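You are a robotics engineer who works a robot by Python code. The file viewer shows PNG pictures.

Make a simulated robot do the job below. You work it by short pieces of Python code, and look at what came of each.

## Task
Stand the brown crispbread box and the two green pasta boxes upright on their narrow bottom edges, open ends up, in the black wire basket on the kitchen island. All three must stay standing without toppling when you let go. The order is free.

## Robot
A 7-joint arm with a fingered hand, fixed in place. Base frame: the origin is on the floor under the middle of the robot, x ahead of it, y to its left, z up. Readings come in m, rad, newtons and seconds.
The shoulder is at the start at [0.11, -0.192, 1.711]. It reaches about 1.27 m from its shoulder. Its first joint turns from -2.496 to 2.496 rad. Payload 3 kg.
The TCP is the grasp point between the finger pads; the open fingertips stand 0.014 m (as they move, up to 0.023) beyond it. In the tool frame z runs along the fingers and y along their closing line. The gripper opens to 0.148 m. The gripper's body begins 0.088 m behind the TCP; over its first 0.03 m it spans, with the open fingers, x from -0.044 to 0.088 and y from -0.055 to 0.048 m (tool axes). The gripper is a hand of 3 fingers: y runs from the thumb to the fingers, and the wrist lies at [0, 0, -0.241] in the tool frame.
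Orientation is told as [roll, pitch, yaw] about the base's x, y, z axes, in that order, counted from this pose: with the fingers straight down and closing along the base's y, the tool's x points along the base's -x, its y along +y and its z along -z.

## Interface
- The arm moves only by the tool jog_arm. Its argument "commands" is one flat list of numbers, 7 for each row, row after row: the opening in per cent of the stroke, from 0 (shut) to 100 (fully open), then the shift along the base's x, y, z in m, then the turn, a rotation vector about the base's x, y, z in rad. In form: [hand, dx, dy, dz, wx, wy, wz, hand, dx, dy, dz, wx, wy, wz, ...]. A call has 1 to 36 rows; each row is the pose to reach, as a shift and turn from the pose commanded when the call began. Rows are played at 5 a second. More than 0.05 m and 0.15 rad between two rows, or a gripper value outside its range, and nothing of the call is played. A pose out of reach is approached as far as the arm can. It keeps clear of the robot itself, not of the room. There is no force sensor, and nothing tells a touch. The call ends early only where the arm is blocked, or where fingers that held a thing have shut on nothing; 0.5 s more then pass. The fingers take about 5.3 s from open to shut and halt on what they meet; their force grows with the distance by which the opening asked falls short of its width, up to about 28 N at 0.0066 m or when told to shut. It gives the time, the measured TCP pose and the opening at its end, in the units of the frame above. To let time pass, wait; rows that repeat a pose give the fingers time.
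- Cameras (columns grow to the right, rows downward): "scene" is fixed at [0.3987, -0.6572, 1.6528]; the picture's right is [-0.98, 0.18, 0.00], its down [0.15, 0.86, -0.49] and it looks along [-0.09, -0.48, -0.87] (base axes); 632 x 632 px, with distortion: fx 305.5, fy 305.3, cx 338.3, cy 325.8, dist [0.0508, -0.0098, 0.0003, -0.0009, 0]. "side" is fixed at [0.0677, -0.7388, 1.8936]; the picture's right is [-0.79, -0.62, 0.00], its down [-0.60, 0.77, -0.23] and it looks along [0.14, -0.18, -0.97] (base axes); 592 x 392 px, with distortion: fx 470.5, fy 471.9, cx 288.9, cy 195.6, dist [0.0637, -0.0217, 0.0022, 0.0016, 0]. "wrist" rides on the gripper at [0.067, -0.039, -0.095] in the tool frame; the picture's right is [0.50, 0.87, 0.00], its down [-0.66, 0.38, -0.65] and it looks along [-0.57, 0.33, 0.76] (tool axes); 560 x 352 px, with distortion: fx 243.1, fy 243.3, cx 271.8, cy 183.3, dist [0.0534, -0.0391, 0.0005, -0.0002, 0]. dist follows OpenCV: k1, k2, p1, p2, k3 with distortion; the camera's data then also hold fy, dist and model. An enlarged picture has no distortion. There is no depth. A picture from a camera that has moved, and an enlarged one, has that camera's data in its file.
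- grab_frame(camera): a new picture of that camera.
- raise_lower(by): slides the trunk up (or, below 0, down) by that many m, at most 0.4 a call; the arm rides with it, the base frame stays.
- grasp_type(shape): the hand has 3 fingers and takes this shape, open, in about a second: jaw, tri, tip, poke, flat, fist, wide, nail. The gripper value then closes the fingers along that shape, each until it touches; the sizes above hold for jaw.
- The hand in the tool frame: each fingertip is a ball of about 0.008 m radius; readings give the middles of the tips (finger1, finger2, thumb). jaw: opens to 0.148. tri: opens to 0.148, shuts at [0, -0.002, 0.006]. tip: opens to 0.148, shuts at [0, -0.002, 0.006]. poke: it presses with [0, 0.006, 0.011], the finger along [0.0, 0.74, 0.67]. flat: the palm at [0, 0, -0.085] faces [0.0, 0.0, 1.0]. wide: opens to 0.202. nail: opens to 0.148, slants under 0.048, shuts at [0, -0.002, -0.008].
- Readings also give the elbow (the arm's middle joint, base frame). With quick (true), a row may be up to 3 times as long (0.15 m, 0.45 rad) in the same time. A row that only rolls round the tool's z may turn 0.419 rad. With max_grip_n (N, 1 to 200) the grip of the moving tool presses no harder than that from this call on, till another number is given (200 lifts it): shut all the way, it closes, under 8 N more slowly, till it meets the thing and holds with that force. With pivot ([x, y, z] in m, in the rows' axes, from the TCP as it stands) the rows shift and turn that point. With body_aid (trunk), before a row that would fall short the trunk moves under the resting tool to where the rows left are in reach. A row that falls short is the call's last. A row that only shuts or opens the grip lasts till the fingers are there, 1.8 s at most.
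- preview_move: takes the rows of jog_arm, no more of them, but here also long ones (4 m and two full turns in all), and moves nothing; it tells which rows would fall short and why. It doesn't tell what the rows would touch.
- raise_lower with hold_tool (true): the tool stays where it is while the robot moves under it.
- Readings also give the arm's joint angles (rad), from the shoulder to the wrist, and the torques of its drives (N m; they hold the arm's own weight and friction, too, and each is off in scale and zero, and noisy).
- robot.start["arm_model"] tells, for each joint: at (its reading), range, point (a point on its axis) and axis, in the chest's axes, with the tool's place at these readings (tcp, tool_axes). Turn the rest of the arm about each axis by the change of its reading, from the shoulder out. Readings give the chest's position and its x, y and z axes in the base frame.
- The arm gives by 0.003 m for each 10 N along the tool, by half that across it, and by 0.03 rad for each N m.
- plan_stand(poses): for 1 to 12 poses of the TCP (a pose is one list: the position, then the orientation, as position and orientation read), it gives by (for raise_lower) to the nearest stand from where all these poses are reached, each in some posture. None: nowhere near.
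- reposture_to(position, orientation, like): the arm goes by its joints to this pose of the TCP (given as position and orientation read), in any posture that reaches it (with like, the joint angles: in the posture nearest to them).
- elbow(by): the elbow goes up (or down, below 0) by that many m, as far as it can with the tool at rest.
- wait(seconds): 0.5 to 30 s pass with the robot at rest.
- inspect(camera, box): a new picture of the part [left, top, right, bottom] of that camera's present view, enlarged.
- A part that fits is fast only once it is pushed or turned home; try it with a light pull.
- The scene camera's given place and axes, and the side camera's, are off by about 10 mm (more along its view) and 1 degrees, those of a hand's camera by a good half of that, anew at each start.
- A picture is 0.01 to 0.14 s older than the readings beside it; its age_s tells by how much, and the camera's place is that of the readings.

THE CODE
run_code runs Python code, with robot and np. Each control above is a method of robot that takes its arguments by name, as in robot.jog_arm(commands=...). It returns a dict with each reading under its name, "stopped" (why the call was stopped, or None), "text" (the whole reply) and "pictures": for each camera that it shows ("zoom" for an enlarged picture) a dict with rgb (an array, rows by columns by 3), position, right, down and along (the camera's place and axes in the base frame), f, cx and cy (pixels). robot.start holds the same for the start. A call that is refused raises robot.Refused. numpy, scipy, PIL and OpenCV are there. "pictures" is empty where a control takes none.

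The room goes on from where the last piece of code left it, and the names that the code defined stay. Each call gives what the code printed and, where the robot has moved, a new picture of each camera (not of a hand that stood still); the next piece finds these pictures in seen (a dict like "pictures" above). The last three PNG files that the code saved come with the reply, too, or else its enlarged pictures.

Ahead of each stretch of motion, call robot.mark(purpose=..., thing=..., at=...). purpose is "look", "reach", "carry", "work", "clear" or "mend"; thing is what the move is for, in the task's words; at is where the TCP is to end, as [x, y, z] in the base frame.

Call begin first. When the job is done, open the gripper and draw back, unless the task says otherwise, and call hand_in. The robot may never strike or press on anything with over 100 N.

Request:
begin()

```text
The code runs in /workdir/runs/start0.
clock: 0.0
position: [0.0419, -0.9038, 1.1748]
orientation: [0.001, -0.001, 0.001]
gripper_width: 0.1479
shape: jaw
fingertips: [[0.0707, 0.0405, 0.0062], [-0.0708, 0.0405, 0.006], [-0.0001, -0.0823, 0.0056]]
joint angles: [0.846, 0.312, 0.639, 0.206, -2.44, 0.688, -0.105]
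joint torques: [0.26, 14.0, 8.44, 4.47, 0.17, 0.29, 0.27]
elbow: [0.0695, -0.6448, 1.4256]
trunk travel left (down, up): [-0.828, 0.062]
chest position: [-0.0006, -0.005, 1.626]
chest axes: [[1.0, -0.0002, -0.0001], [0.0002, 1.0, 0.0032], [0.0001, -0.0032, 1.0]]
at 0 s; pictures: scene, wrist, side
```

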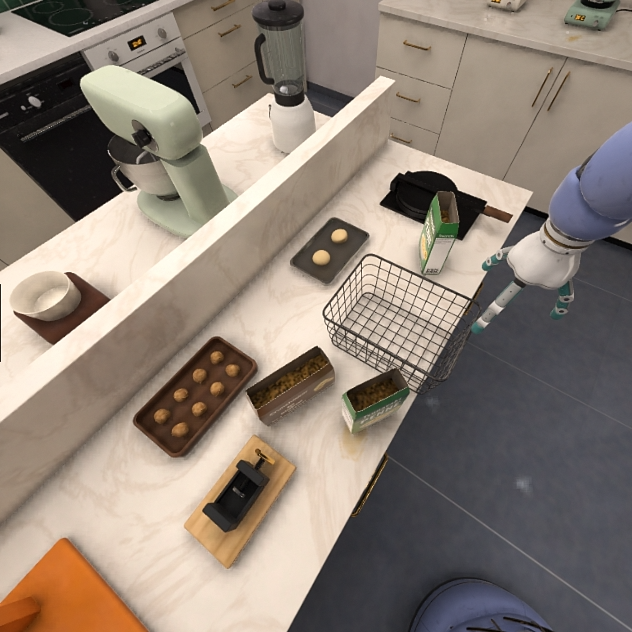

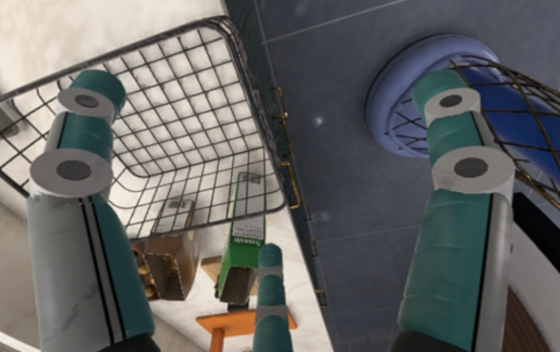

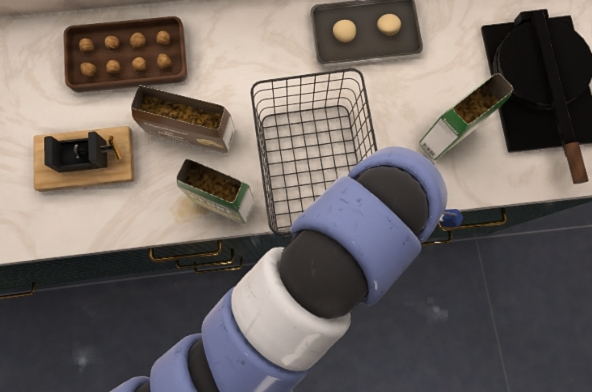

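```python
import json
for k,v in robot.start.items():
    if k!='pictures': print(k, v)
for k,v in robot.start['pictures'].items():
    print(k,{a:(b if a!='rgb' else b.shape) for a,b in v.items()})
z1=robot.inspect(camera='scene',box=[230,320,430,460])
z2=robot.inspect(camera='side',box=[115,70,275,230])
z3=robot.inspect(camera='side',box=[400,55,530,185])
for z in (z1,z2,z3):
    print({a:(b if a!='rgb' else b.shape) for a,b in z['pictures']['zoom'].items()}); print(z['text'])
```

```text
stopped None
text clock: 0.0
position: [0.0419, -0.9038, 1.1748]
orientation: [0.001, -0.001, 0.001]
gripper_width: 0.1479
shape: jaw
fingertips: [[0.0707, 0.0405, 0.0062], [-0.0708, 0.0405, 0.006], [-0.0001, -0.0823, 0.0056]]
joint angles: [0.846, 0.312, 0.639, 0.206, -2.44, 0.688, -0.105]
joint torques: [0.26, 14.0, 8.44, 4.47, 0.17, 0.29, 0.27]
elbow: [0.0695, -0.6448, 1.4256]
trunk travel left (down, up): [-0.828, 0.062]
chest position: [-0.0006, -0.005, 1.626]
chest axes: [[1.0, -0.0002, -0.0001], [0.0002, 1.0, 0.0032], [0.0001, -0.0032, 1.0]]
clock 0.0
position [0.0419, -0.9038, 1.1748]
orientation [0.001, -0.001, 0.001]
gripper_width 0.1479
shape jaw
fingertips [[0.0707, 0.0405, 0.0062], [-0.0708, 0.0405, 0.006], [-0.0001, -0.0823, 0.0056]]
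joint angles [0.846, 0.312, 0.639, 0.206, -2.44, 0.688, -0.105]
joint torques [0.26, 14.0, 8.44, 4.47, 0.17, 0.29, 0.27]
elbow [0.0695, -0.6448, 1.4256]
trunk travel left (down, up) [-0.828, 0.062]
chest position [-0.0006, -0.005, 1.626]
chest axes [[1.0, -0.0002, -0.0001], [0.0002, 1.0, 0.0032], [0.0001, -0.0032, 1.0]]
arm_model {'at': [0.84579, 0.31172, 0.63862, 0.2063, -2.44014, 0.68749, -0.10542], 'range': [[-2.46091, 2.46091], [-0.41888, 0.64577], [-0.62832, 0.62832], [-0.29671, 0.64577], [-2.86234, 2.86234], [-0.68068, 0.68068], [-3.00197, 3.00197]], 'point': [[0.1099, -0.1866, 0.0857], [0.1568, -0.2403, -0.1394], [0.1979, -0.3584, -0.2242], [0.0692, -0.639, -0.1982], [0.0618, -0.7086, -0.1602], [0.0421, -0.896, -0.2041], [0.042, -0.8964, -0.2641]], 'axis': [[0.0001, -0.0032, -1.0], [-2.2454, -1.9895, 0.0061], [-0.7874, 0.8837, -1.6122], [-2.9098, 1.5455, 2.2682], [-0.0923, -0.874, 0.4771], [2.9834, -0.3148, 0.0004], [-0.0005, -0.0059, -1.0]], 'slides': [False, False, False, False, False, False, False], 'tcp': [0.042, -0.8974, -0.4448], 'tool_axes': [[-1.0, -0.0003, 0.0005], [-0.0003, 1.0, -0.0059], [-0.0005, -0.0059, -1.0]]}
scene {'position': array([ 0.3987, -0.6572,  1.6528]), 'right': array([-0.9845,  0.1753,  0.    ]), 'down': array([ 0.1532,  0.8604, -0.4861]), 'along': array([-0.0852, -0.4785, -0.8739]), 'f': 305.5, 'cx': 338.3, 'cy': 325.8, 'fy': 305.3, 'dist': array([ 0.0508, -0.0098,  0.0003, -0.0009,  0.    ]), 'model': 'radial', 'age_s': 0.041, 'rgb': (632, 632, 3)}
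wrist {'position': array([-0.0264, -0.9424,  1.2696]), 'right': array([-4.999e-01,  8.661e-01,  6.000e-04]), 'down': array([0.6553, 0.3777, 0.6542]), 'along': array([ 0.5664,  0.3273, -0.7563]), 'f': 243.1, 'cx': 271.8, 'cy': 183.3, 'fy': 243.3, 'dist': array([ 0.0534, -0.0391,  0.0005, -0.0002,  0.    ]), 'model': 'radial', 'age_s': 0.013, 'rgb': (352, 560, 3)}
side {'position': array([ 0.0677, -0.7388,  1.8936]), 'right': array([-0.7861, -0.6181,  0.    ]), 'down': array([-0.6018,  0.7653, -0.2284]), 'along': array([ 0.1412, -0.1795, -0.9736]), 'f': 470.5, 'cx': 288.9, 'cy': 195.6, 'fy': 471.9, 'dist': array([ 0.0637, -0.0217,  0.0022,  0.0016,  0.    ]), 'model': 'radial', 'age_s': 0.041, 'rgb': (392, 592, 3)}
{'position': array([ 0.3987, -0.6572,  1.6528]), 'right': array([-0.9845,  0.1753,  0.    ]), 'down': array([ 0.1532,  0.8604, -0.4861]), 'along': array([-0.0852, -0.4785, -0.8739]), 'f': 970.4, 'cx': 341.5, 'cy': 113.9, 'age_s': 0.041, 'rgb': (632, 632, 3)}
3.18 times; it has an f, cx and cy of its own
{'position': array([ 0.0677, -0.7388,  1.8936]), 'right': array([-0.7861, -0.6181,  0.    ]), 'down': array([-0.6018,  0.7653, -0.2284]), 'along': array([ 0.1412, -0.1795, -0.9736]), 'f': 1160.2, 'cx': 526.1, 'cy': 308.0, 'age_s': 0.041, 'rgb': (393, 592, 3)}
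2.47 times; it has an f, cx and cy of its own
{'position': array([ 0.0677, -0.7388,  1.8936]), 'right': array([-0.7861, -0.6181,  0.    ]), 'down': array([-0.6018,  0.7653, -0.2284]), 'along': array([ 0.1412, -0.1795, -0.9736]), 'f': 1435.5, 'cx': -233.8, 'cy': 424.6, 'age_s': 0.041, 'rgb': (393, 592, 3)}
3.05 times; it has an f, cx and cy of its own
at 0 s; pictures: 002_zoom.png, 003_zoom.png, 004_zoom.png
```

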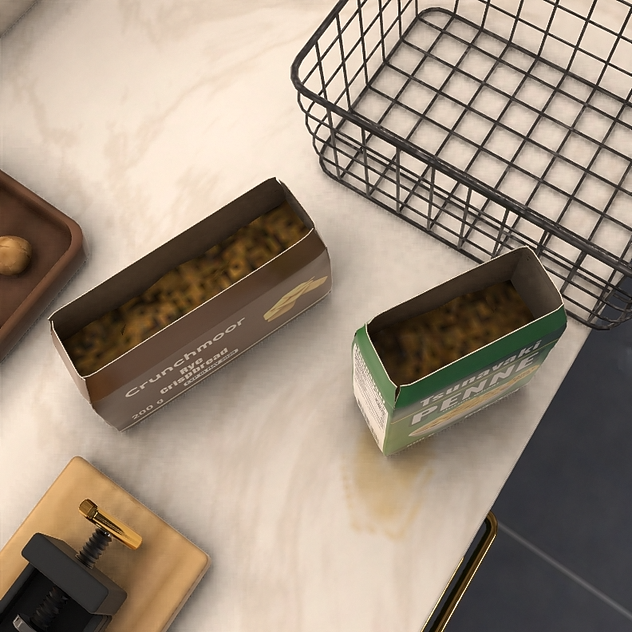

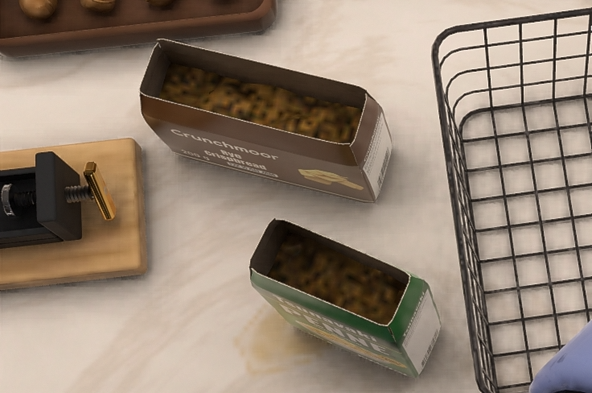

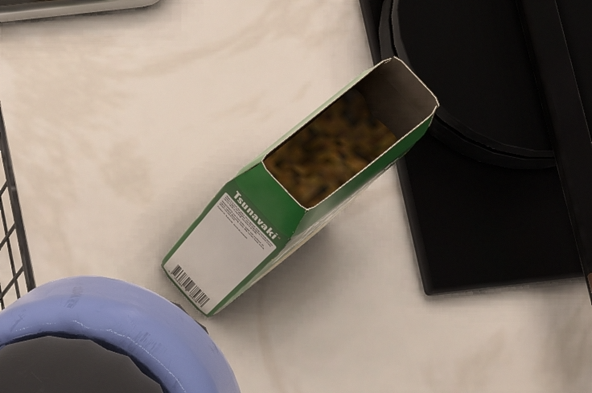

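```python
z4=robot.inspect(camera='scene',box=[390,180,490,280])
z5=robot.inspect(camera='scene',box=[315,240,490,405])
z6=robot.inspect(camera='side',box=[235,60,395,245])
for z in (z4,z5,z6):
    print({a:(b if a!='rgb' else b.shape) for a,b in z['pictures']['zoom'].items()}); print(z['text'])
```

```text
{'position': array([ 0.3987, -0.6572,  1.6528]), 'right': array([-0.9845,  0.1753,  0.    ]), 'down': array([ 0.1532,  0.8604, -0.4861]), 'along': array([-0.0852, -0.4785, -0.8739]), 'f': 1952.1, 'cx': -327.0, 'cy': 921.6, 'age_s': 0.041, 'rgb': (632, 632, 3)}
6.39 times; it has an f, cx and cy of its own
{'position': array([ 0.3987, -0.6572,  1.6528]), 'right': array([-0.9845,  0.1753,  0.    ]), 'down': array([ 0.1532,  0.8604, -0.4861]), 'along': array([-0.0852, -0.4785, -0.8739]), 'f': 1112.7, 'cx': 84.8, 'cy': 327.9, 'age_s': 0.041, 'rgb': (632, 632, 3)}
3.64 times; it has an f, cx and cy of its own
{'position': array([ 0.0677, -0.7388,  1.8936]), 'right': array([-0.7861, -0.6181,  0.    ]), 'down': array([-0.6018,  0.7653, -0.2284]), 'along': array([ 0.1412, -0.1795, -0.9736]), 'f': 1004.1, 'cx': 240.7, 'cy': 287.5, 'age_s': 0.041, 'rgb': (393, 592, 3)}
2.13 times; it has an f, cx and cy of its own
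at 0 s; pictures: 005_zoom.png, 006_zoom.png, 007_zoom.png
```

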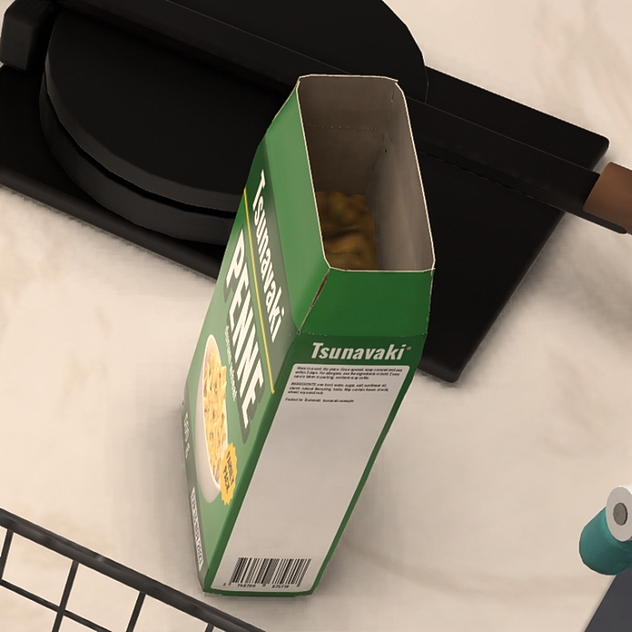

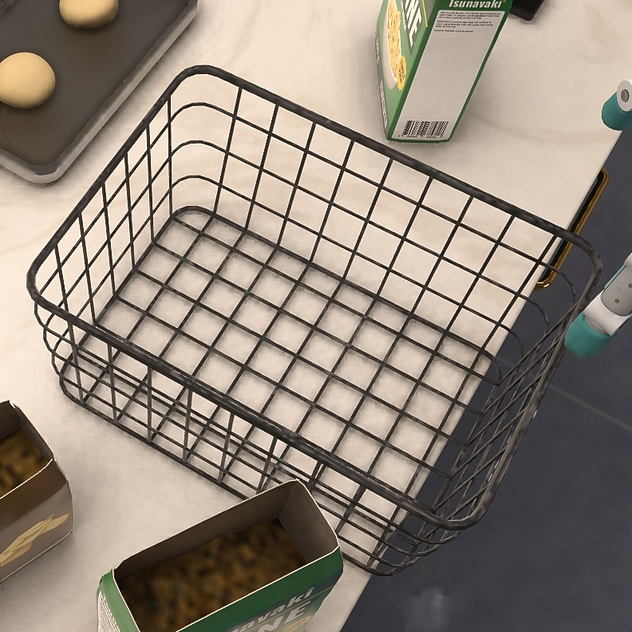

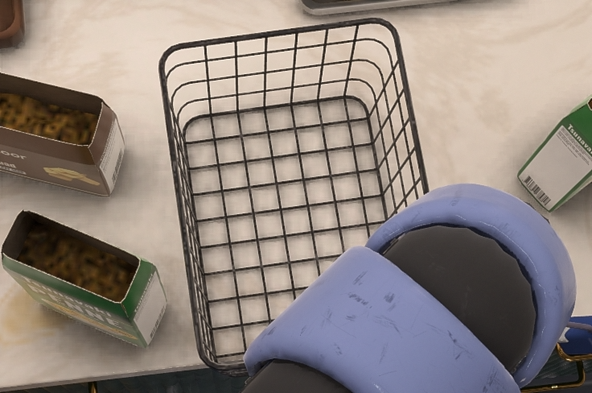

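```python
z7=robot.inspect(camera='wrist',box=[130,160,290,320])
z8=robot.inspect(camera='scene',box=[330,355,420,445])
z9=robot.inspect(camera='scene',box=[240,335,345,440])
for z in (z7,z8,z9):
    print({a:(b if a!='rgb' else b.shape) for a,b in z['pictures']['zoom'].items()}); print(z['text'])
```

```text
{'position': array([-0.0264, -0.9424,  1.2696]), 'right': array([-4.999e-01,  8.661e-01,  6.000e-04]), 'down': array([0.6553, 0.3777, 0.6542]), 'along': array([ 0.5664,  0.3273, -0.7563]), 'f': 538.3, 'cx': 414.6, 'cy': 51.5, 'age_s': 0.013, 'rgb': (350, 560, 3)}
2.21 times; it has an f, cx and cy of its own
{'position': array([ 0.3987, -0.6572,  1.6528]), 'right': array([-0.9845,  0.1753,  0.    ]), 'down': array([ 0.1532,  0.8604, -0.4861]), 'along': array([-0.0852, -0.4785, -0.8739]), 'f': 2150.6, 'cx': 58.5, 'cy': -203.3, 'age_s': 0.041, 'rgb': (632, 632, 3)}
7.04 times; it has an f, cx and cy of its own
{'position': array([ 0.3987, -0.6572,  1.6528]), 'right': array([-0.9845,  0.1753,  0.    ]), 'down': array([ 0.1532,  0.8604, -0.4861]), 'along': array([-0.0852, -0.4785, -0.8739]), 'f': 1849.9, 'cx': 591.4, 'cy': -55.4, 'age_s': 0.041, 'rgb': (632, 632, 3)}
6.06 times; it has an f, cx and cy of its own
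at 0 s; pictures: 008_zoom.png, 009_zoom.png, 010_zoom.png
```

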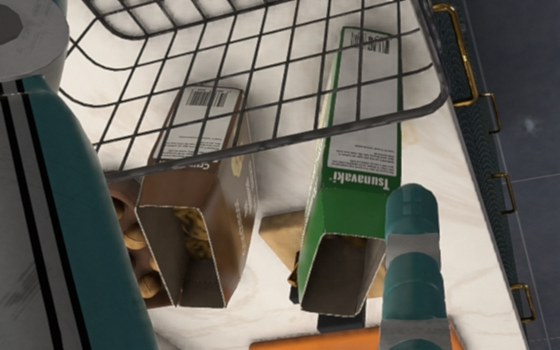

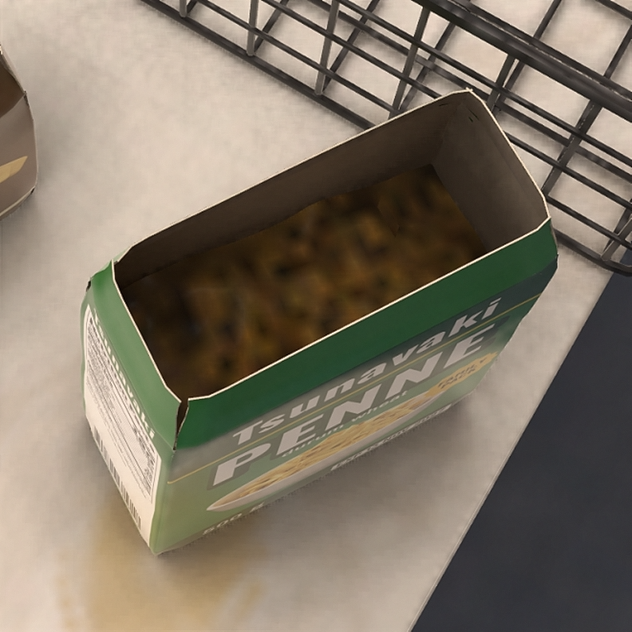

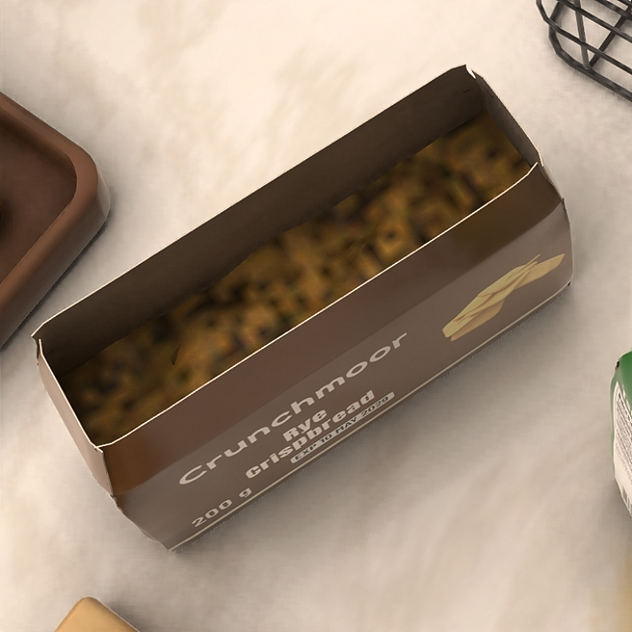

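```python
import cv2
from scipy.spatial.transform import Rotation as Rot
from scipy.optimize import least_squares
from PIL import Image, ImageDraw
Z={i:z['pictures']['zoom'] for i,z in enumerate([z1,z2,z3,z4,z5,z6,z7,z8,z9],1)}
camof={1:'scene',2:'side',3:'side',4:'scene',5:'scene',6:'side',7:'wrist',8:'scene',9:'scene'}
def camR(p): return np.array([p['right'],p['down'],p['along']]).T
def norm_uv(p,uv):
    K=np.array([[p['f'],0,p['cx']],[0,p.get('fy',p['f']),p['cy']],[0,0,1]])
    d=np.array(p.get('dist',np.zeros(5)),float)
    return cv2.undistortPoints(np.array([[uv]],float),K,d)[0,0]
def ray(p,uv):
    x=norm_uv(p,uv); d=camR(p)@np.array([x[0],x[1],1]); return np.array(p['position']),d/np.linalg.norm(d)
def tri(obs):
    A=np.zeros((3,3));b=np.zeros(3);rs=[]
    for p,uv in obs:
        o,d=ray(p,uv);M=np.eye(3)-np.outer(d,d);A+=M;b+=M@o;rs.append((o,M))
    X=np.linalg.solve(A,b)
    return X,[round(float(np.linalg.norm(M@(X-o))),4) for o,M in rs]
def onz(p,uv,z):
    o,d=ray(p,uv);return o+d*(z-o[2])/d[2]
def proj(p,X):
    X=np.atleast_2d(X);c=(X-p['position'])@camR(p)
    K=np.array([[p['f'],0,p['cx']],[0,p.get('fy',p['f']),p['cy']],[0,0,1]])
    d=np.array(p.get('dist',np.zeros(5)),float)
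    return cv2.projectPoints(c.astype(float),np.zeros(3),np.zeros(3),K,d)[0][:,0]
OBS={
'g1A':[(8,(113,262)),(2,(275,219)),(7,(301,309))],
'g1B':[(8,(184,402)),(2,(250,268)),(7,(358,316))],
'g1C':[(8,(550,219)),(2,(388,325))],
'g1D':[(8,(471,90)),(2,(411,276)),(7,(325,234))],
'g1Cb':[(2,(416,377)),(7,(392,33))],
'bA':[(9,(35,337)),(2,(159,40)),(7,(175,305))],
'bB':[(9,(100,447)),(2,(140,92)),(7,(226,307))],
'bC':[(9,(540,163)),(2,(352,144)),(7,(198,207))],
'bD':[(9,(468,66)),(2,(367,90)),(7,(137,206))],
'bCb':[(9,(572,283)),(2,(375,203)),(7,(243,90))],
'g2nl':[(4,(329,268)),(3,(262,160))],
'g2nr':[(4,(434,269)),(3,(305,209))],
'g2fl':[(4,(299,77)),(3,(394,57))],
'g2fr':[(4,(398,80)),(3,(438,104))],
'g2nlb':[(4,(203,592)),(3,(162,265))],
'g2nrb':[(4,(312,595)),(3,(208,316))],
}
np.set_printoptions(precision=4,suppress=True)
for k,o in OBS.items():
    print(k,*tri([(Z[i],uv) for i,uv in o]))
for i in (5,6):
    Image.fromarray(Z[i]['rgb']).resize((Z[i]['rgb'].shape[1]*2,Z[i]['rgb'].shape[0]*2),Image.LANCZOS).save(f'b{i}.png')
w=robot.start['pictures']['wrist']['rgb']
Image.fromarray(w).resize((w.shape[1]*2,w.shape[0]*2),Image.LANCZOS).save('w0.png')
```

```text
g1A [ 0.3581 -0.8204  1.1002] [0.0029, 0.0076, 0.0054]
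g1B [ 0.3471 -0.7813  1.1012] [0.0028, 0.0086, 0.0065]
g1C [ 0.2454 -0.8099  1.1184] [0.0043, 0.0043]
g1D [ 0.2537 -0.8482  1.1029] [0.0029, 0.0078, 0.0064]
g1Cb [ 0.2471 -0.8119  0.8964] [0.0038, 0.0038]
bA [ 0.5563 -0.8821  1.0333] [0.0046, 0.008, 0.0036]
bB [ 0.536  -0.8389  1.0344] [0.0039, 0.0091, 0.0055]
bC [ 0.3753 -0.9106  1.0356] [0.0029, 0.0079, 0.0061]
bD [ 0.3952 -0.9522  1.0368] [0.0029, 0.0078, 0.0064]
bCb [ 0.3666 -0.9064  0.9139] [0.004, 0.0087, 0.0052]
g2nl [ 0.0523 -1.18    1.1261] [0.0012, 0.0012]
g2nr [ 0.0168 -1.1676  1.1309] [0.0013, 0.0013]
g2fl [ 0.0286 -1.2821  1.1279] [0.0028, 0.0028]
g2fr [-0.0074 -1.2698  1.1314] [0.0024, 0.0024]
g2nlb [ 0.0589 -1.1753  0.9413] [0.0004, 0.0004]
g2nrb [ 0.0127 -1.1618  0.9461] [0.0007, 0.0007]
at 0 s; pictures: b5.png, b6.png, w0.png
```

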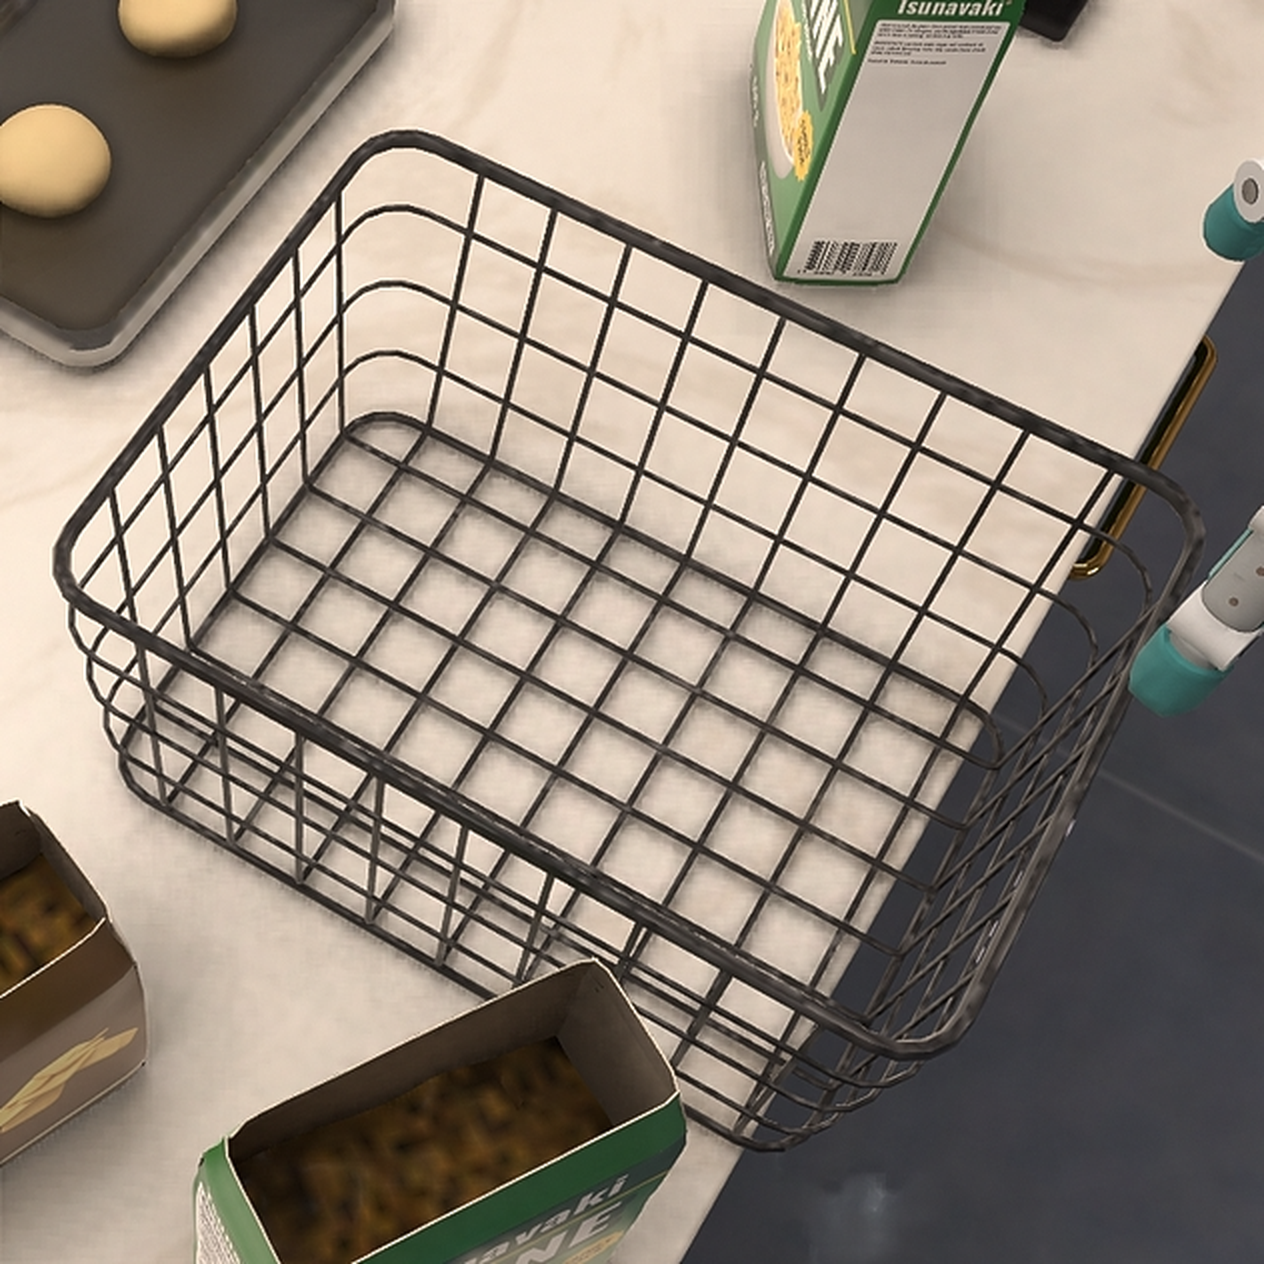

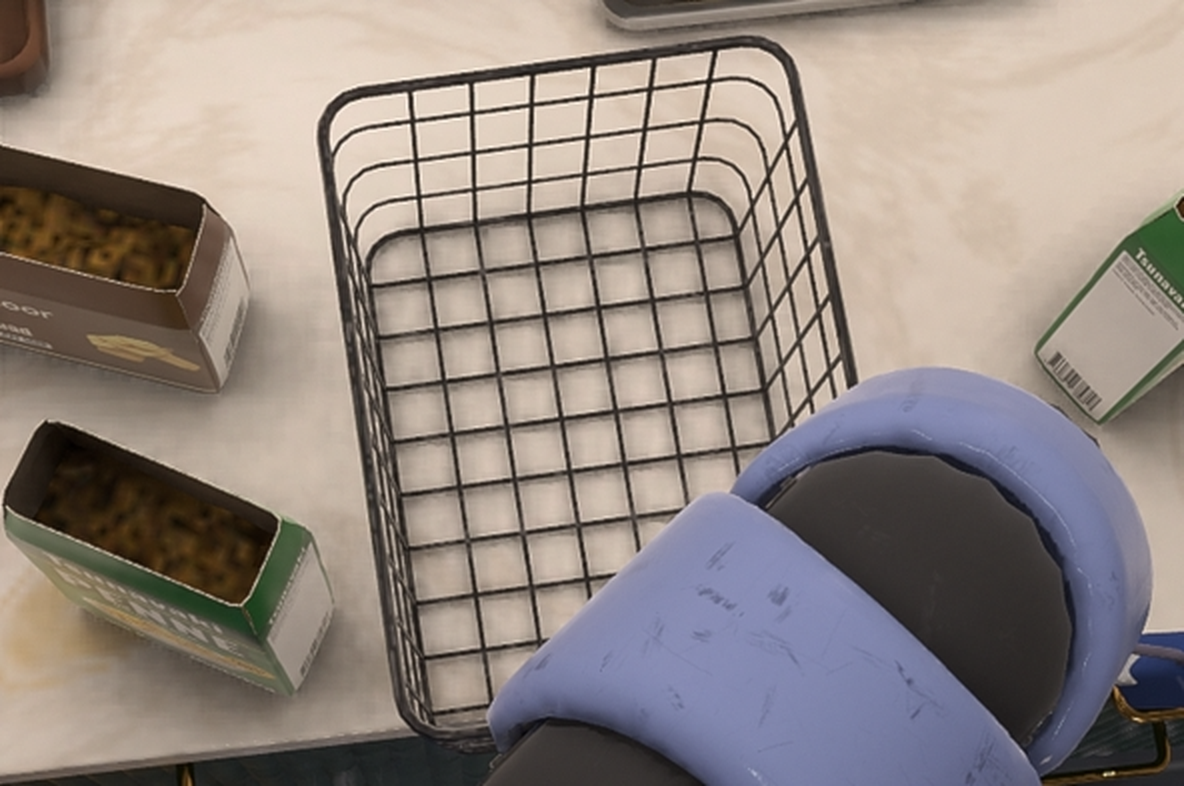

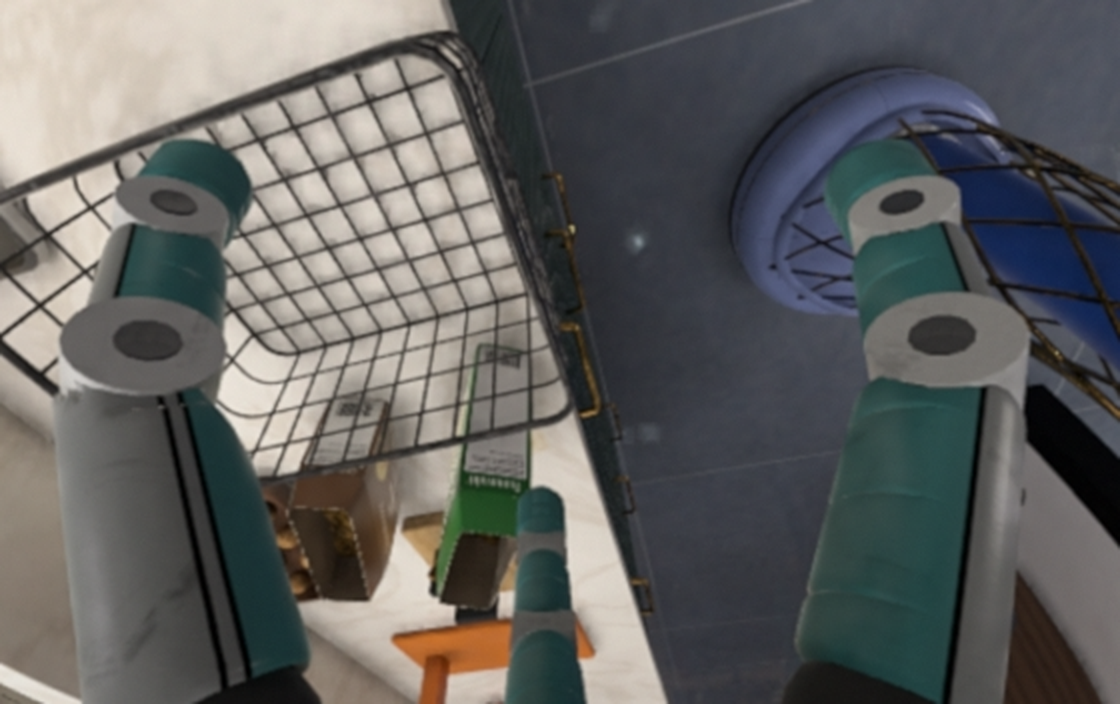

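```python
R0=np.diag([-1.,1,-1])
def toolR(o): return Rot.from_euler('xyz',o).as_matrix()@R0
st=robot.start
tips=np.array(st['position'])+np.array(st['fingertips'])@toolR(st['orientation']).T
print(tips)
z10=robot.inspect(camera='scene',box=[462,225,582,345]);Z[10]=z10['pictures']['zoom'];camof[10]='scene'
z11=robot.inspect(camera='wrist',box=[60,10,300,240]);Z[11]=z11['pictures']['zoom'];camof[11]='wrist'
def show(p,name,pts=None,lines=None,s=2):
    im=Image.fromarray(p['rgb']).resize((p['rgb'].shape[1]*s,p['rgb'].shape[0]*s),Image.LANCZOS);d=ImageDraw.Draw(im)
    if pts is not None:
        for u in (proj(p,pts)+.5)*s-.5: d.ellipse([u[0]-3,u[1]-3,u[0]+3,u[1]+3],outline=(255,0,0))
    if lines is not None:
        for L in lines:
            L=np.array(L); L=np.concatenate([np.linspace(a,b,6) for a,b in zip(L[:-1],L[1:])])
            c=(L-p['position'])@camR(p)
            ok=(c[:,2]>0.01)&(np.hypot(c[:,0],c[:,1])<1.6*c[:,2])
            u=(proj(p,L)+.5)*s-.5
            for i in range(len(u)-1):
                if ok[i] and ok[i+1]: d.line([tuple(u[i]),tuple(u[i+1])],fill=(255,0,0))
    im.save(name)
show(Z[10],'a.png',tips);show(Z[11],'b.png',tips);show(st['pictures']['wrist'],'c.png',tips)
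print(proj(Z[10],tips),proj(st['pictures']['wrist'],tips))
```

```text
[[-0.0288 -0.8634  1.1686]
 [ 0.1127 -0.8632  1.1689]
 [ 0.0421 -0.9861  1.1691]]
[[478.46   508.5715]
 [ 89.2382 572.4885]
 [139.4977 257.5257]] [[442.4019  90.548 ]
 [270.4388 257.8983]
 [ 94.0787  91.2864]]
at 0 s; pictures: a.png, b.png, c.png
```

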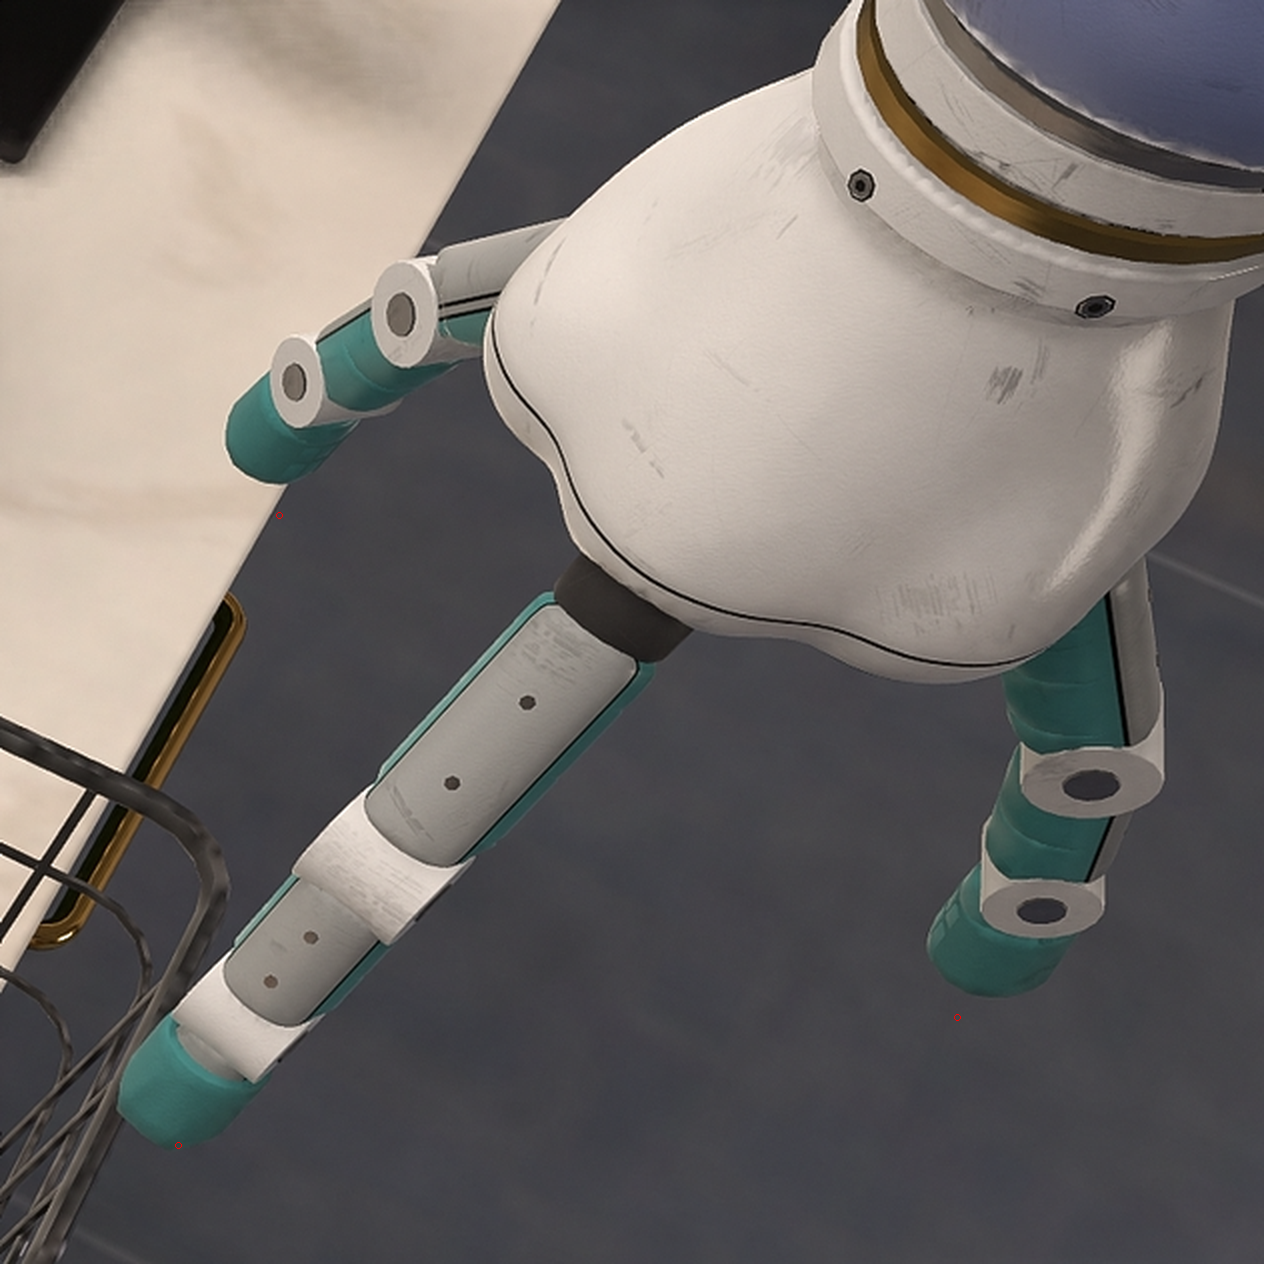

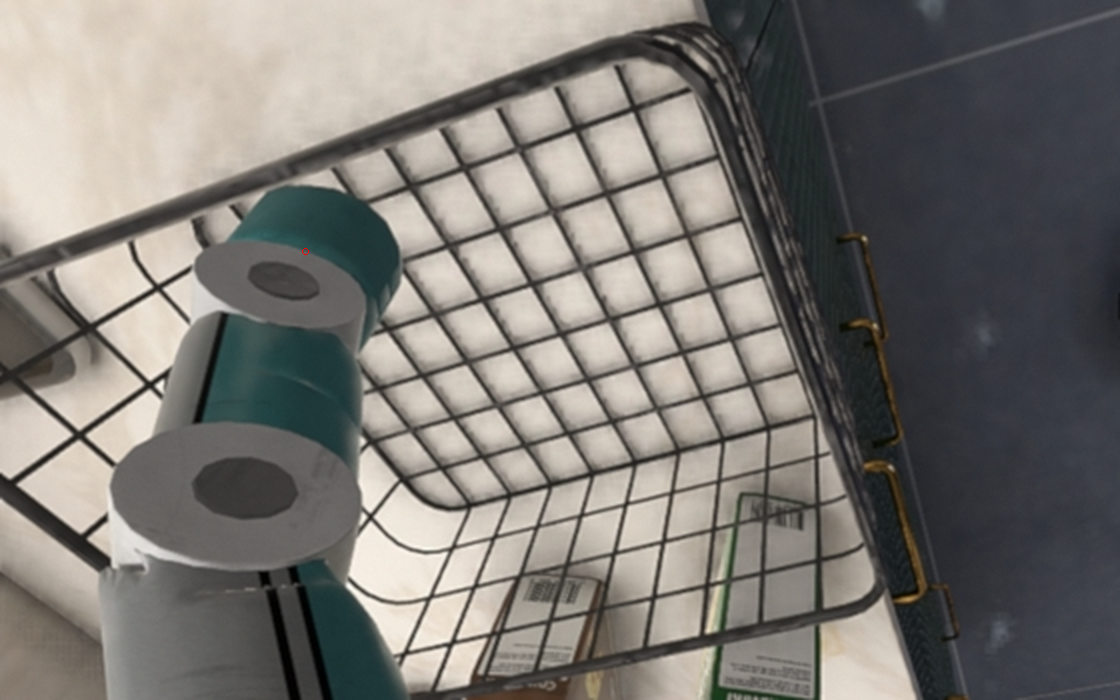

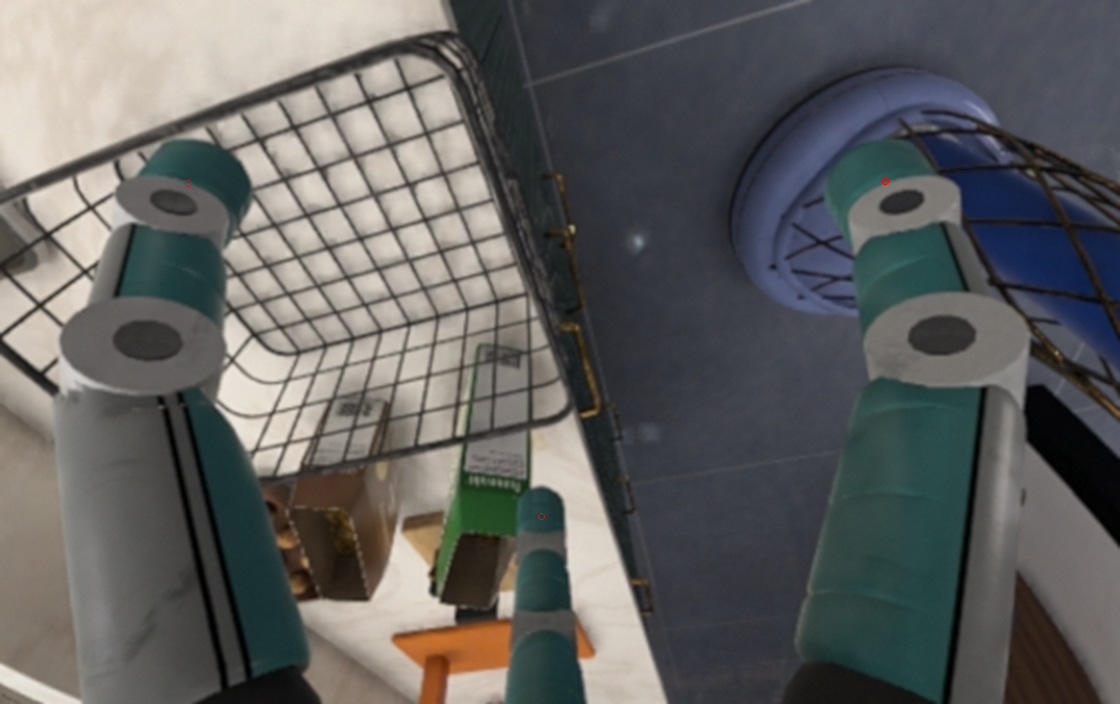

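```python
h=lambda u:((u[0]+.5)/2-.5,(u[1]+.5)/2-.5)
BO=[]
for j,u in enumerate([(717,44),(656,52),(595,60),(533,69),(471,77),(410,86)]): BO.append((6,('ft',j),h(u)))
for j,u in enumerate([(690,194),(636,201),(583,209),(529,216),(475,224),(421,231)]): BO.append((6,('fb',j),h(u)))
for j,u in enumerate([(338,189),(294,243),(250,300),(205,358),(158,417),(110,478)]): BO.append((5,('ft',j),h(u)))
for j,u in enumerate([(343,433),(307,484),(269,537),(230,592),(190,649)]): BO.append((5,('fb',j),h(u)))
for i,u in enumerate([(737,236),(747,287),(757,337),(767,389)]): BO.append((6,('rb',i),h(u)))
for i,u in enumerate([(429,428),(491,460),(555,493),(620,526),(686,560),(754,595),(823,631),(893,667),(965,703)]): BO.append((5,('rb',i),h(u)))
for i,u in enumerate([(484,167),(557,201),(631,237),(708,272),(786,308),(866,346),(948,384),(1033,423),(1118,463)]): BO.append((5,('rt',i),h(u)))
for i,u in enumerate([(165,806),(232,843),(301,882),(371,923),(443,965)]): BO.append((5,('lb',i),h(u)))
for i,u in enumerate([(138,637),(217,680),(298,724),(383,769),(469,815),(557,862),(648,910),(742,961),(838,1013)]): BO.append((5,('lt',i),h(u)))
for i,u in enumerate([(470,507),(510,497),(550,486),(591,474),(634,462),(678,451),(723,440),(768,428),(813,416)]): BO.append((11,('lb',i),h(u)))
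for j,u in enumerate([(640,109),(666,174),(691,233),(713,288),(733,338),(751,384)]): BO.append((11,('g',7,j),h(u)))
for i,u in zip([6,5,4,3],[(579,129),(520,149),(465,168),(411,186)]): BO.append((11,('g',i,0),h(u)))
for (i,j),u in {(0,5):(428,279),(7,5):(480,649),(5,2):(632,515),(0,0):(698,243)}.items(): BO.append((6,('g',i,j),h(u)))
def bpt(b,k):
    cx,cy,yaw,zb,zt,du,dv,dut,dvt,Lb,Wb,Lt,Wt=b
    t=k[0]
    if t=='ft': p=(-Lt,(k[1]-2.5)*dvt,zt)
    if t=='fb': p=(-Lb,(k[1]-2.5)*dv,zb)
    if t=='rb': p=((k[1]-4)*du,-Wb,zb)
    if t=='lb': p=((k[1]-4)*du,Wb,zb)
    if t=='rt': p=((k[1]-4)*dut,-Wt,zt)
    if t=='lt': p=((k[1]-4)*dut,Wt,zt)
    if t=='g': p=((k[1]-4)*du,(k[2]-2.5)*dv,zb)
    U=np.array([np.cos(yaw),np.sin(yaw)]);V=np.array([U[1],-U[0]])
    return np.r_[np.array([cx,cy])+U*p[0]+V*p[1],p[2]]
def corr(p,d):
    R=camR(p); R2=R@Rot.from_rotvec(d[3:]).as_matrix()
    q=dict(p); q['position']=np.array(p['position'])+R@d[:3]; q['right'],q['down'],q['along']=R2.T; return q
names=list(OBS)
KN=[(10,tips[0],h((990,945))),(10,tips[1],h((180,1085))),(10,tips[2],h((285,435)))]
w0=st['pictures']['wrist'];Z[0]=w0;camof[0]='wrist'
KW=[(0,tips[0],h((884,185))),(0,tips[1],h((541,515))),(0,tips[2],h((193,186)))]
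cams=['scene','side','wrist']
def res(x):
    D={c:x[6*i:6*i+6] for i,c in enumerate(cams)};b=x[18:31];P=dict(zip(names,x[31:].reshape(-1,3)))
    C={i:corr(Z[i],D[camof[i]]) for i in Z};r=[]
    for c in cams:
        s=0.6 if c=='wrist' else 1
        r+=list(D[c]/(s*np.array([.006,.006,.01,.01,.01,.01])))
    for i,k,u in BO: r+=list((proj(C[i],bpt(b,k))[0]-u)/1.0)
    for n in names:
        for i,u in OBS[n]: r+=list((proj(C[i],P[n])[0]-u)/(Z[i]['f']/700+.7))
    for i,X,u in KN: r+=list((proj(C[i],X)[0]-u)/6)
    for i,X,u in KW: r+=list((proj(C[i],X)[0]-u)/4)
    for g in (['g1A','g1B','g1C','g1D','g2nl','g2nr','g2fl','g2fr'],['bA','bB','bC','bD'],['g1Cb','bCb','g2nlb','g2nrb']):
        zz=np.array([P[n][2] for n in g]); r+=list((zz-zz.mean())/.002)
    r.append((zz.mean()+.002-b[3])/.002)
    return np.array(r)
x0=np.r_[np.zeros(18),[.19,-.98,2.3,.92,1.04,.03,.03,.03,.03,.14,.1,.16,.11],np.concatenate([tri([(Z[i],uv) for i,uv in OBS[n]])[0] for n in names])]
S=least_squares(res,x0,loss='soft_l1',x_scale=0.01)
x=S.x;print(S.cost,len(S.fun));D={c:x[6*i:6*i+6] for i,c in enumerate(cams)};print(D)
bk=x[18:31];print(bk);P=dict(zip(names,x[31:].reshape(-1,3)))
for n in names:print(n,P[n])
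print(np.sqrt(np.diag(np.linalg.inv(S.jac.T@S.jac)))[:40])
print(np.round(S.fun,1))
```

```text
128.0012485548703 291
{'scene': array([ 0.0052,  0.0015,  0.0126, -0.0104, -0.0019,  0.0138]), 'side': array([-0.0011,  0.0012, -0.0008, -0.0168,  0.0023, -0.0062]), 'wrist': array([-0.0019,  0.0003, -0.0012,  0.0042,  0.0114,  0.0058])}
[ 0.1885 -0.9868  2.3828  0.9075  1.0524  0.0283  0.0285  0.0285  0.0281
  0.1388  0.0967  0.1505  0.1075]
g1A [ 0.3537 -0.8152  1.0967]
g1B [ 0.3432 -0.7761  1.0977]
g1C [ 0.2408 -0.8043  1.0994]
g1D [ 0.2507 -0.8425  1.0983]
g1Cb [ 0.2353 -0.8084  0.9043]
bA [ 0.5488 -0.8758  1.0298]
bB [ 0.5292 -0.8333  1.0304]
bC [ 0.3703 -0.9043  1.0307]
bD [ 0.3896 -0.9457  1.0317]
bCb [ 0.3623 -0.8997  0.9066]
g2nl [ 0.0427 -1.1817  1.1003]
g2nr [ 0.005  -1.1718  1.1013]
g2fl [ 0.018  -1.286   1.1006]
g2fr [-0.0199 -1.2761  1.1014]
g2nlb [ 0.0476 -1.1784  0.9064]
g2nrb [-0.0012 -1.1671  0.9067]
[0.0036 0.0028 0.0053 0.0037 0.0037 0.0054 0.0036 0.0036 0.0064 0.0038
 0.0038 0.0061 0.0014 0.0013 0.0013 0.0054 0.0058 0.0051 0.002  0.0018
 0.0062 0.0039 0.0025 0.0003 0.0003 0.0003 0.0003 0.0014 0.001  0.0014
 0.001  0.0033 0.0024 0.0027 0.0033 0.0025 0.0027 0.0024 0.0021 0.003 ]
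[ 0.9  0.3  1.3 -1.  -0.2  1.4 -0.2  0.2 -0.1 -1.7  0.2 -0.6 -0.5  0.1
 -0.2  0.7  1.9  1.  -0.7  0.9 -0.7  0.8 -0.7  0.7 -0.4  0.2 -0.1  0.1
 -0.3 -0.4 -0.7  0.8 -0.5  0.8 -0.9  0.4 -0.8  0.4 -0.8 -0.1 -0.8 -0.
 -1.   1.2 -0.5  1.9 -0.6  2.  -1.   2.4 -1.   3.3 -1.4  4.1 -0.6  5.6
 -1.2  5.9 -1.3  5.7 -1.5  5.3 -1.6  4.7  3.8 -0.6  3.4 -0.7  3.   0.
  2.6 -0.   0.6  0.   0.9  0.   0.8 -0.2  0.8 -0.2  0.8 -0.3  0.4 -0.7
  0.1 -1.2 -0.1 -1.5 -0.6 -1.4 -0.  -1.3  0.5 -0.9  1.2 -1.1  1.2 -0.5
  1.5  0.   1.6 -0.1  1.5  0.2  0.8  0.4  1.1  0.5  0.6 -1.9  0.2 -1.1
 -0.5 -1.  -1.1 -1.4 -2.  -2.   1.2 -4.5  1.4 -3.8  1.6 -3.   0.7 -2.2
  0.3 -1.4 -0.1 -0.5 -0.9  0.4 -2.2  0.5 -3.4  0.7 -1.  -2.2 -0.9 -2.4
 -0.3 -2.3  0.1 -1.7  0.1 -1.3  0.  -1.6 -0.  -1.9  0.4 -1.9  1.4 -2.1
 -1.8 -0.3 -0.6  0.9 -0.4  1.7  0.1  1.7  0.5  1.6  1.1  1.4 -0.6  0.
  0.4  0.   0.2  0.3  0.3  0.7 -1.1 -1.  -0.5 -0.1 -0.6  0.8 -0.7 -0.9
  0.   0.2  0.8 -0.7  0.3  0.6  0.5  0.8  0.6 -0.3 -0.8  0.6  0.1  0.
 -0.  -0.1  0.2  0.2  0.4 -0.4 -0.   0.3  2.3 -3.1  0.9  0.7 -0.2 -0.3
  0.5 -0.5  1.1  0.3  0.   0.7  0.9 -0.1 -0.4  0.3 -0.1  0.3  0.5 -0.2
 -0.   0.1 -0.2  0.5  0.4  0.1 -0.2 -0.1 -0.3  0.1  0.6 -0.5  0.5 -0.2
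 -0.2  0.5  0.4 -0.1 -0.5  0.8  1.   0.  -0.1  1.   0.6 -0.3 -0.5  0.8
  0.9  0.1 -0.1  0.6  0.5 -0.2 -0.5  0.4  0.7  0.2 -0.3 -0.2  0.8 -0.1
  0.1  0.3 -0.4 -0.1  0.1  0.2  0.   0.1 -1.4 -0.9 -0.  -0.6  0.4  0.9
  0.6  0.9 -0.4 -0.1  0.   0.5 -0.9  0.3  0.2  0.3  0.2]
at 0 s; pictures: none, as the robot has not moved
```

```python
C={i:corr(Z[i],D[camof[i]]) for i in Z}
z12=robot.inspect(camera='scene',box=[375,310,425,360]);Z[12]=z12['pictures']['zoom'];camof[12]='scene'
Image.fromarray(Z[12]['rgb']).save('a.png')
def onplane(p,uv,X0,n):
    o,d=ray(p,uv);return o+d*((X0-o)@n)/(d@n)
def fitbox(ks):
    Q=np.array([P[k] for k in ks]);c=Q.mean(0);u,s,vt=np.linalg.svd(Q[:,:2]-c[:2]);return c,np.arctan(vt[0,1]/vt[0,0]),s
for ks in (['g1A','g1B','g1C','g1D'],['g2nl','g2nr','g2fl','g2fr'],['bA','bB','bC','bD']):
    c,a,s=fitbox(ks);print(c,np.degrees(a),s)
cg1,ag1,_=fitbox(['g1A','g1B','g1C','g1D']);cg2,ag2,_=fitbox(['g2nl','g2nr','g2fl','g2fr']);cb,ab,_=fitbox(['bA','bB','bC','bD'])
def loc(X,c,a): 
    d=X-c;return np.array([d[0]*np.cos(a)+d[1]*np.sin(a),-d[0]*np.sin(a)+d[1]*np.cos(a),X[2]])
print('g2 fold',loc(tri([(C[4],(297,334)),(C[3],(230,181))])[0],cg2,ag2),loc(tri([(C[4],(428,335)),(C[3],(288,243))])[0],cg2,ag2))
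print('g2 bot',loc(P['g2nlb'],cg2,ag2),loc(P['g2nrb'],cg2,ag2))
print('g1 fold',loc(tri([(C[8],(175,449)),(C[2],(251,284))])[0],cg1,ag1),loc(tri([(C[8],(558,260)),(C[2],(397,347))])[0],cg1,ag1))
print('g1 bot',loc(P['g1Cb'],cg1,ag1),loc(onz(C[8],(157,555),.905),cg1,ag1))
print('b fold',loc(tri([(C[9],(111,495)),(C[2],(141,112))])[0],cb,ab),loc(tri([(C[9],(564,200)),(C[2],(360,166))])[0],cb,ab))
print('b bot',loc(P['bCb'],cb,ab),loc(onz(C[9],(170,550),.905),cb,ab))
T=np.array(st['position']);Rt=toolR(st['orientation'])
for u in [(400,313),(294,382)]:
    print('thumb knuckle',(onplane(C[10],h(u),T+Rt@[-.009,0,0],Rt[:,0])-T)@Rt)
for u in [(147,340),(173,202)]:
    print('thumb knuckle w',(onplane(C[0],h(u),T+Rt@[.009,0,0],Rt[:,0])-T)@Rt)
def boxlines(c,a,L,W,z0,z1):
    U=np.array([np.cos(a),np.sin(a),0]);V=np.array([-np.sin(a),np.cos(a),0]);c=np.array([c[0],c[1],0])
    q=[c+U*L/2*i+V*W/2*j for i,j in [(1,1),(1,-1),(-1,-1),(-1,1),(1,1)]];ez=np.array([0,0,1.])
    return [[p+ez*z0 for p in q],[p+ez*z1 for p in q]]+[[p+ez*z0,p+ez*z1] for p in q[:4]]
Ls=boxlines(cg1,ag1,.118,.051,.905,1.075)+boxlines(cg2,ag2,.118,.051,.905,1.075)+boxlines(cb,ab,.186,.06,.905,1.0)
Lb=[boxlines(bk[:2],bk[2],2*bk[9],2*bk[10],bk[3],bk[3])[0],boxlines(bk[:2],bk[2],2*bk[11],2*bk[12],bk[4],bk[4])[0]]
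show(C[1],'b.png',lines=Ls+Lb);show(C[6],'c.png',lines=Ls+Lb)
print('edge',[loc(onz(C[5],h(u),.905),np.r_[bk[:2],0],bk[2]) for u in [(1245,265),(675,1260)]])
```

```text
[ 0.2971 -0.8095  1.098 ] 15.155091116522366 [0.1064 0.0399]
[ 0.0115 -1.2289  1.1009] 76.815485872294 [0.1072 0.0391]
[ 0.4595 -0.8898  1.0307] 23.805444167462117 [0.174  0.0462]
g2 fold [ 0.0637 -0.0253  1.0759] [0.063  0.0256 1.0763]
g2 bot [ 0.0573 -0.0236  0.9064] [0.0573 0.0264 0.9067]
g1 fold [0.0569 0.026  1.0706] [-0.0597  0.0261  1.0674]
g1 bot [-0.0594  0.0172  0.9043] [0.0564 0.0242 0.905 ]
b fold [0.0927 0.0319 1.0063] [-0.0919  0.0308  1.0049]
b bot [-0.0929  0.0302  0.9066] [0.0936 0.0297 0.905 ]
thumb knuckle [-0.009 -0.068 -0.046]
thumb knuckle [-0.009  -0.0796 -0.0152]
thumb knuckle w [ 0.009  -0.0645 -0.0448]
thumb knuckle w [ 0.009  -0.0765 -0.0148]
edge [array([0.1305, 0.3497, 0.905 ]), array([ 0.1159, -0.1447,  0.905 ])]
at 0 s; pictures: a.png, b.png, c.png
```

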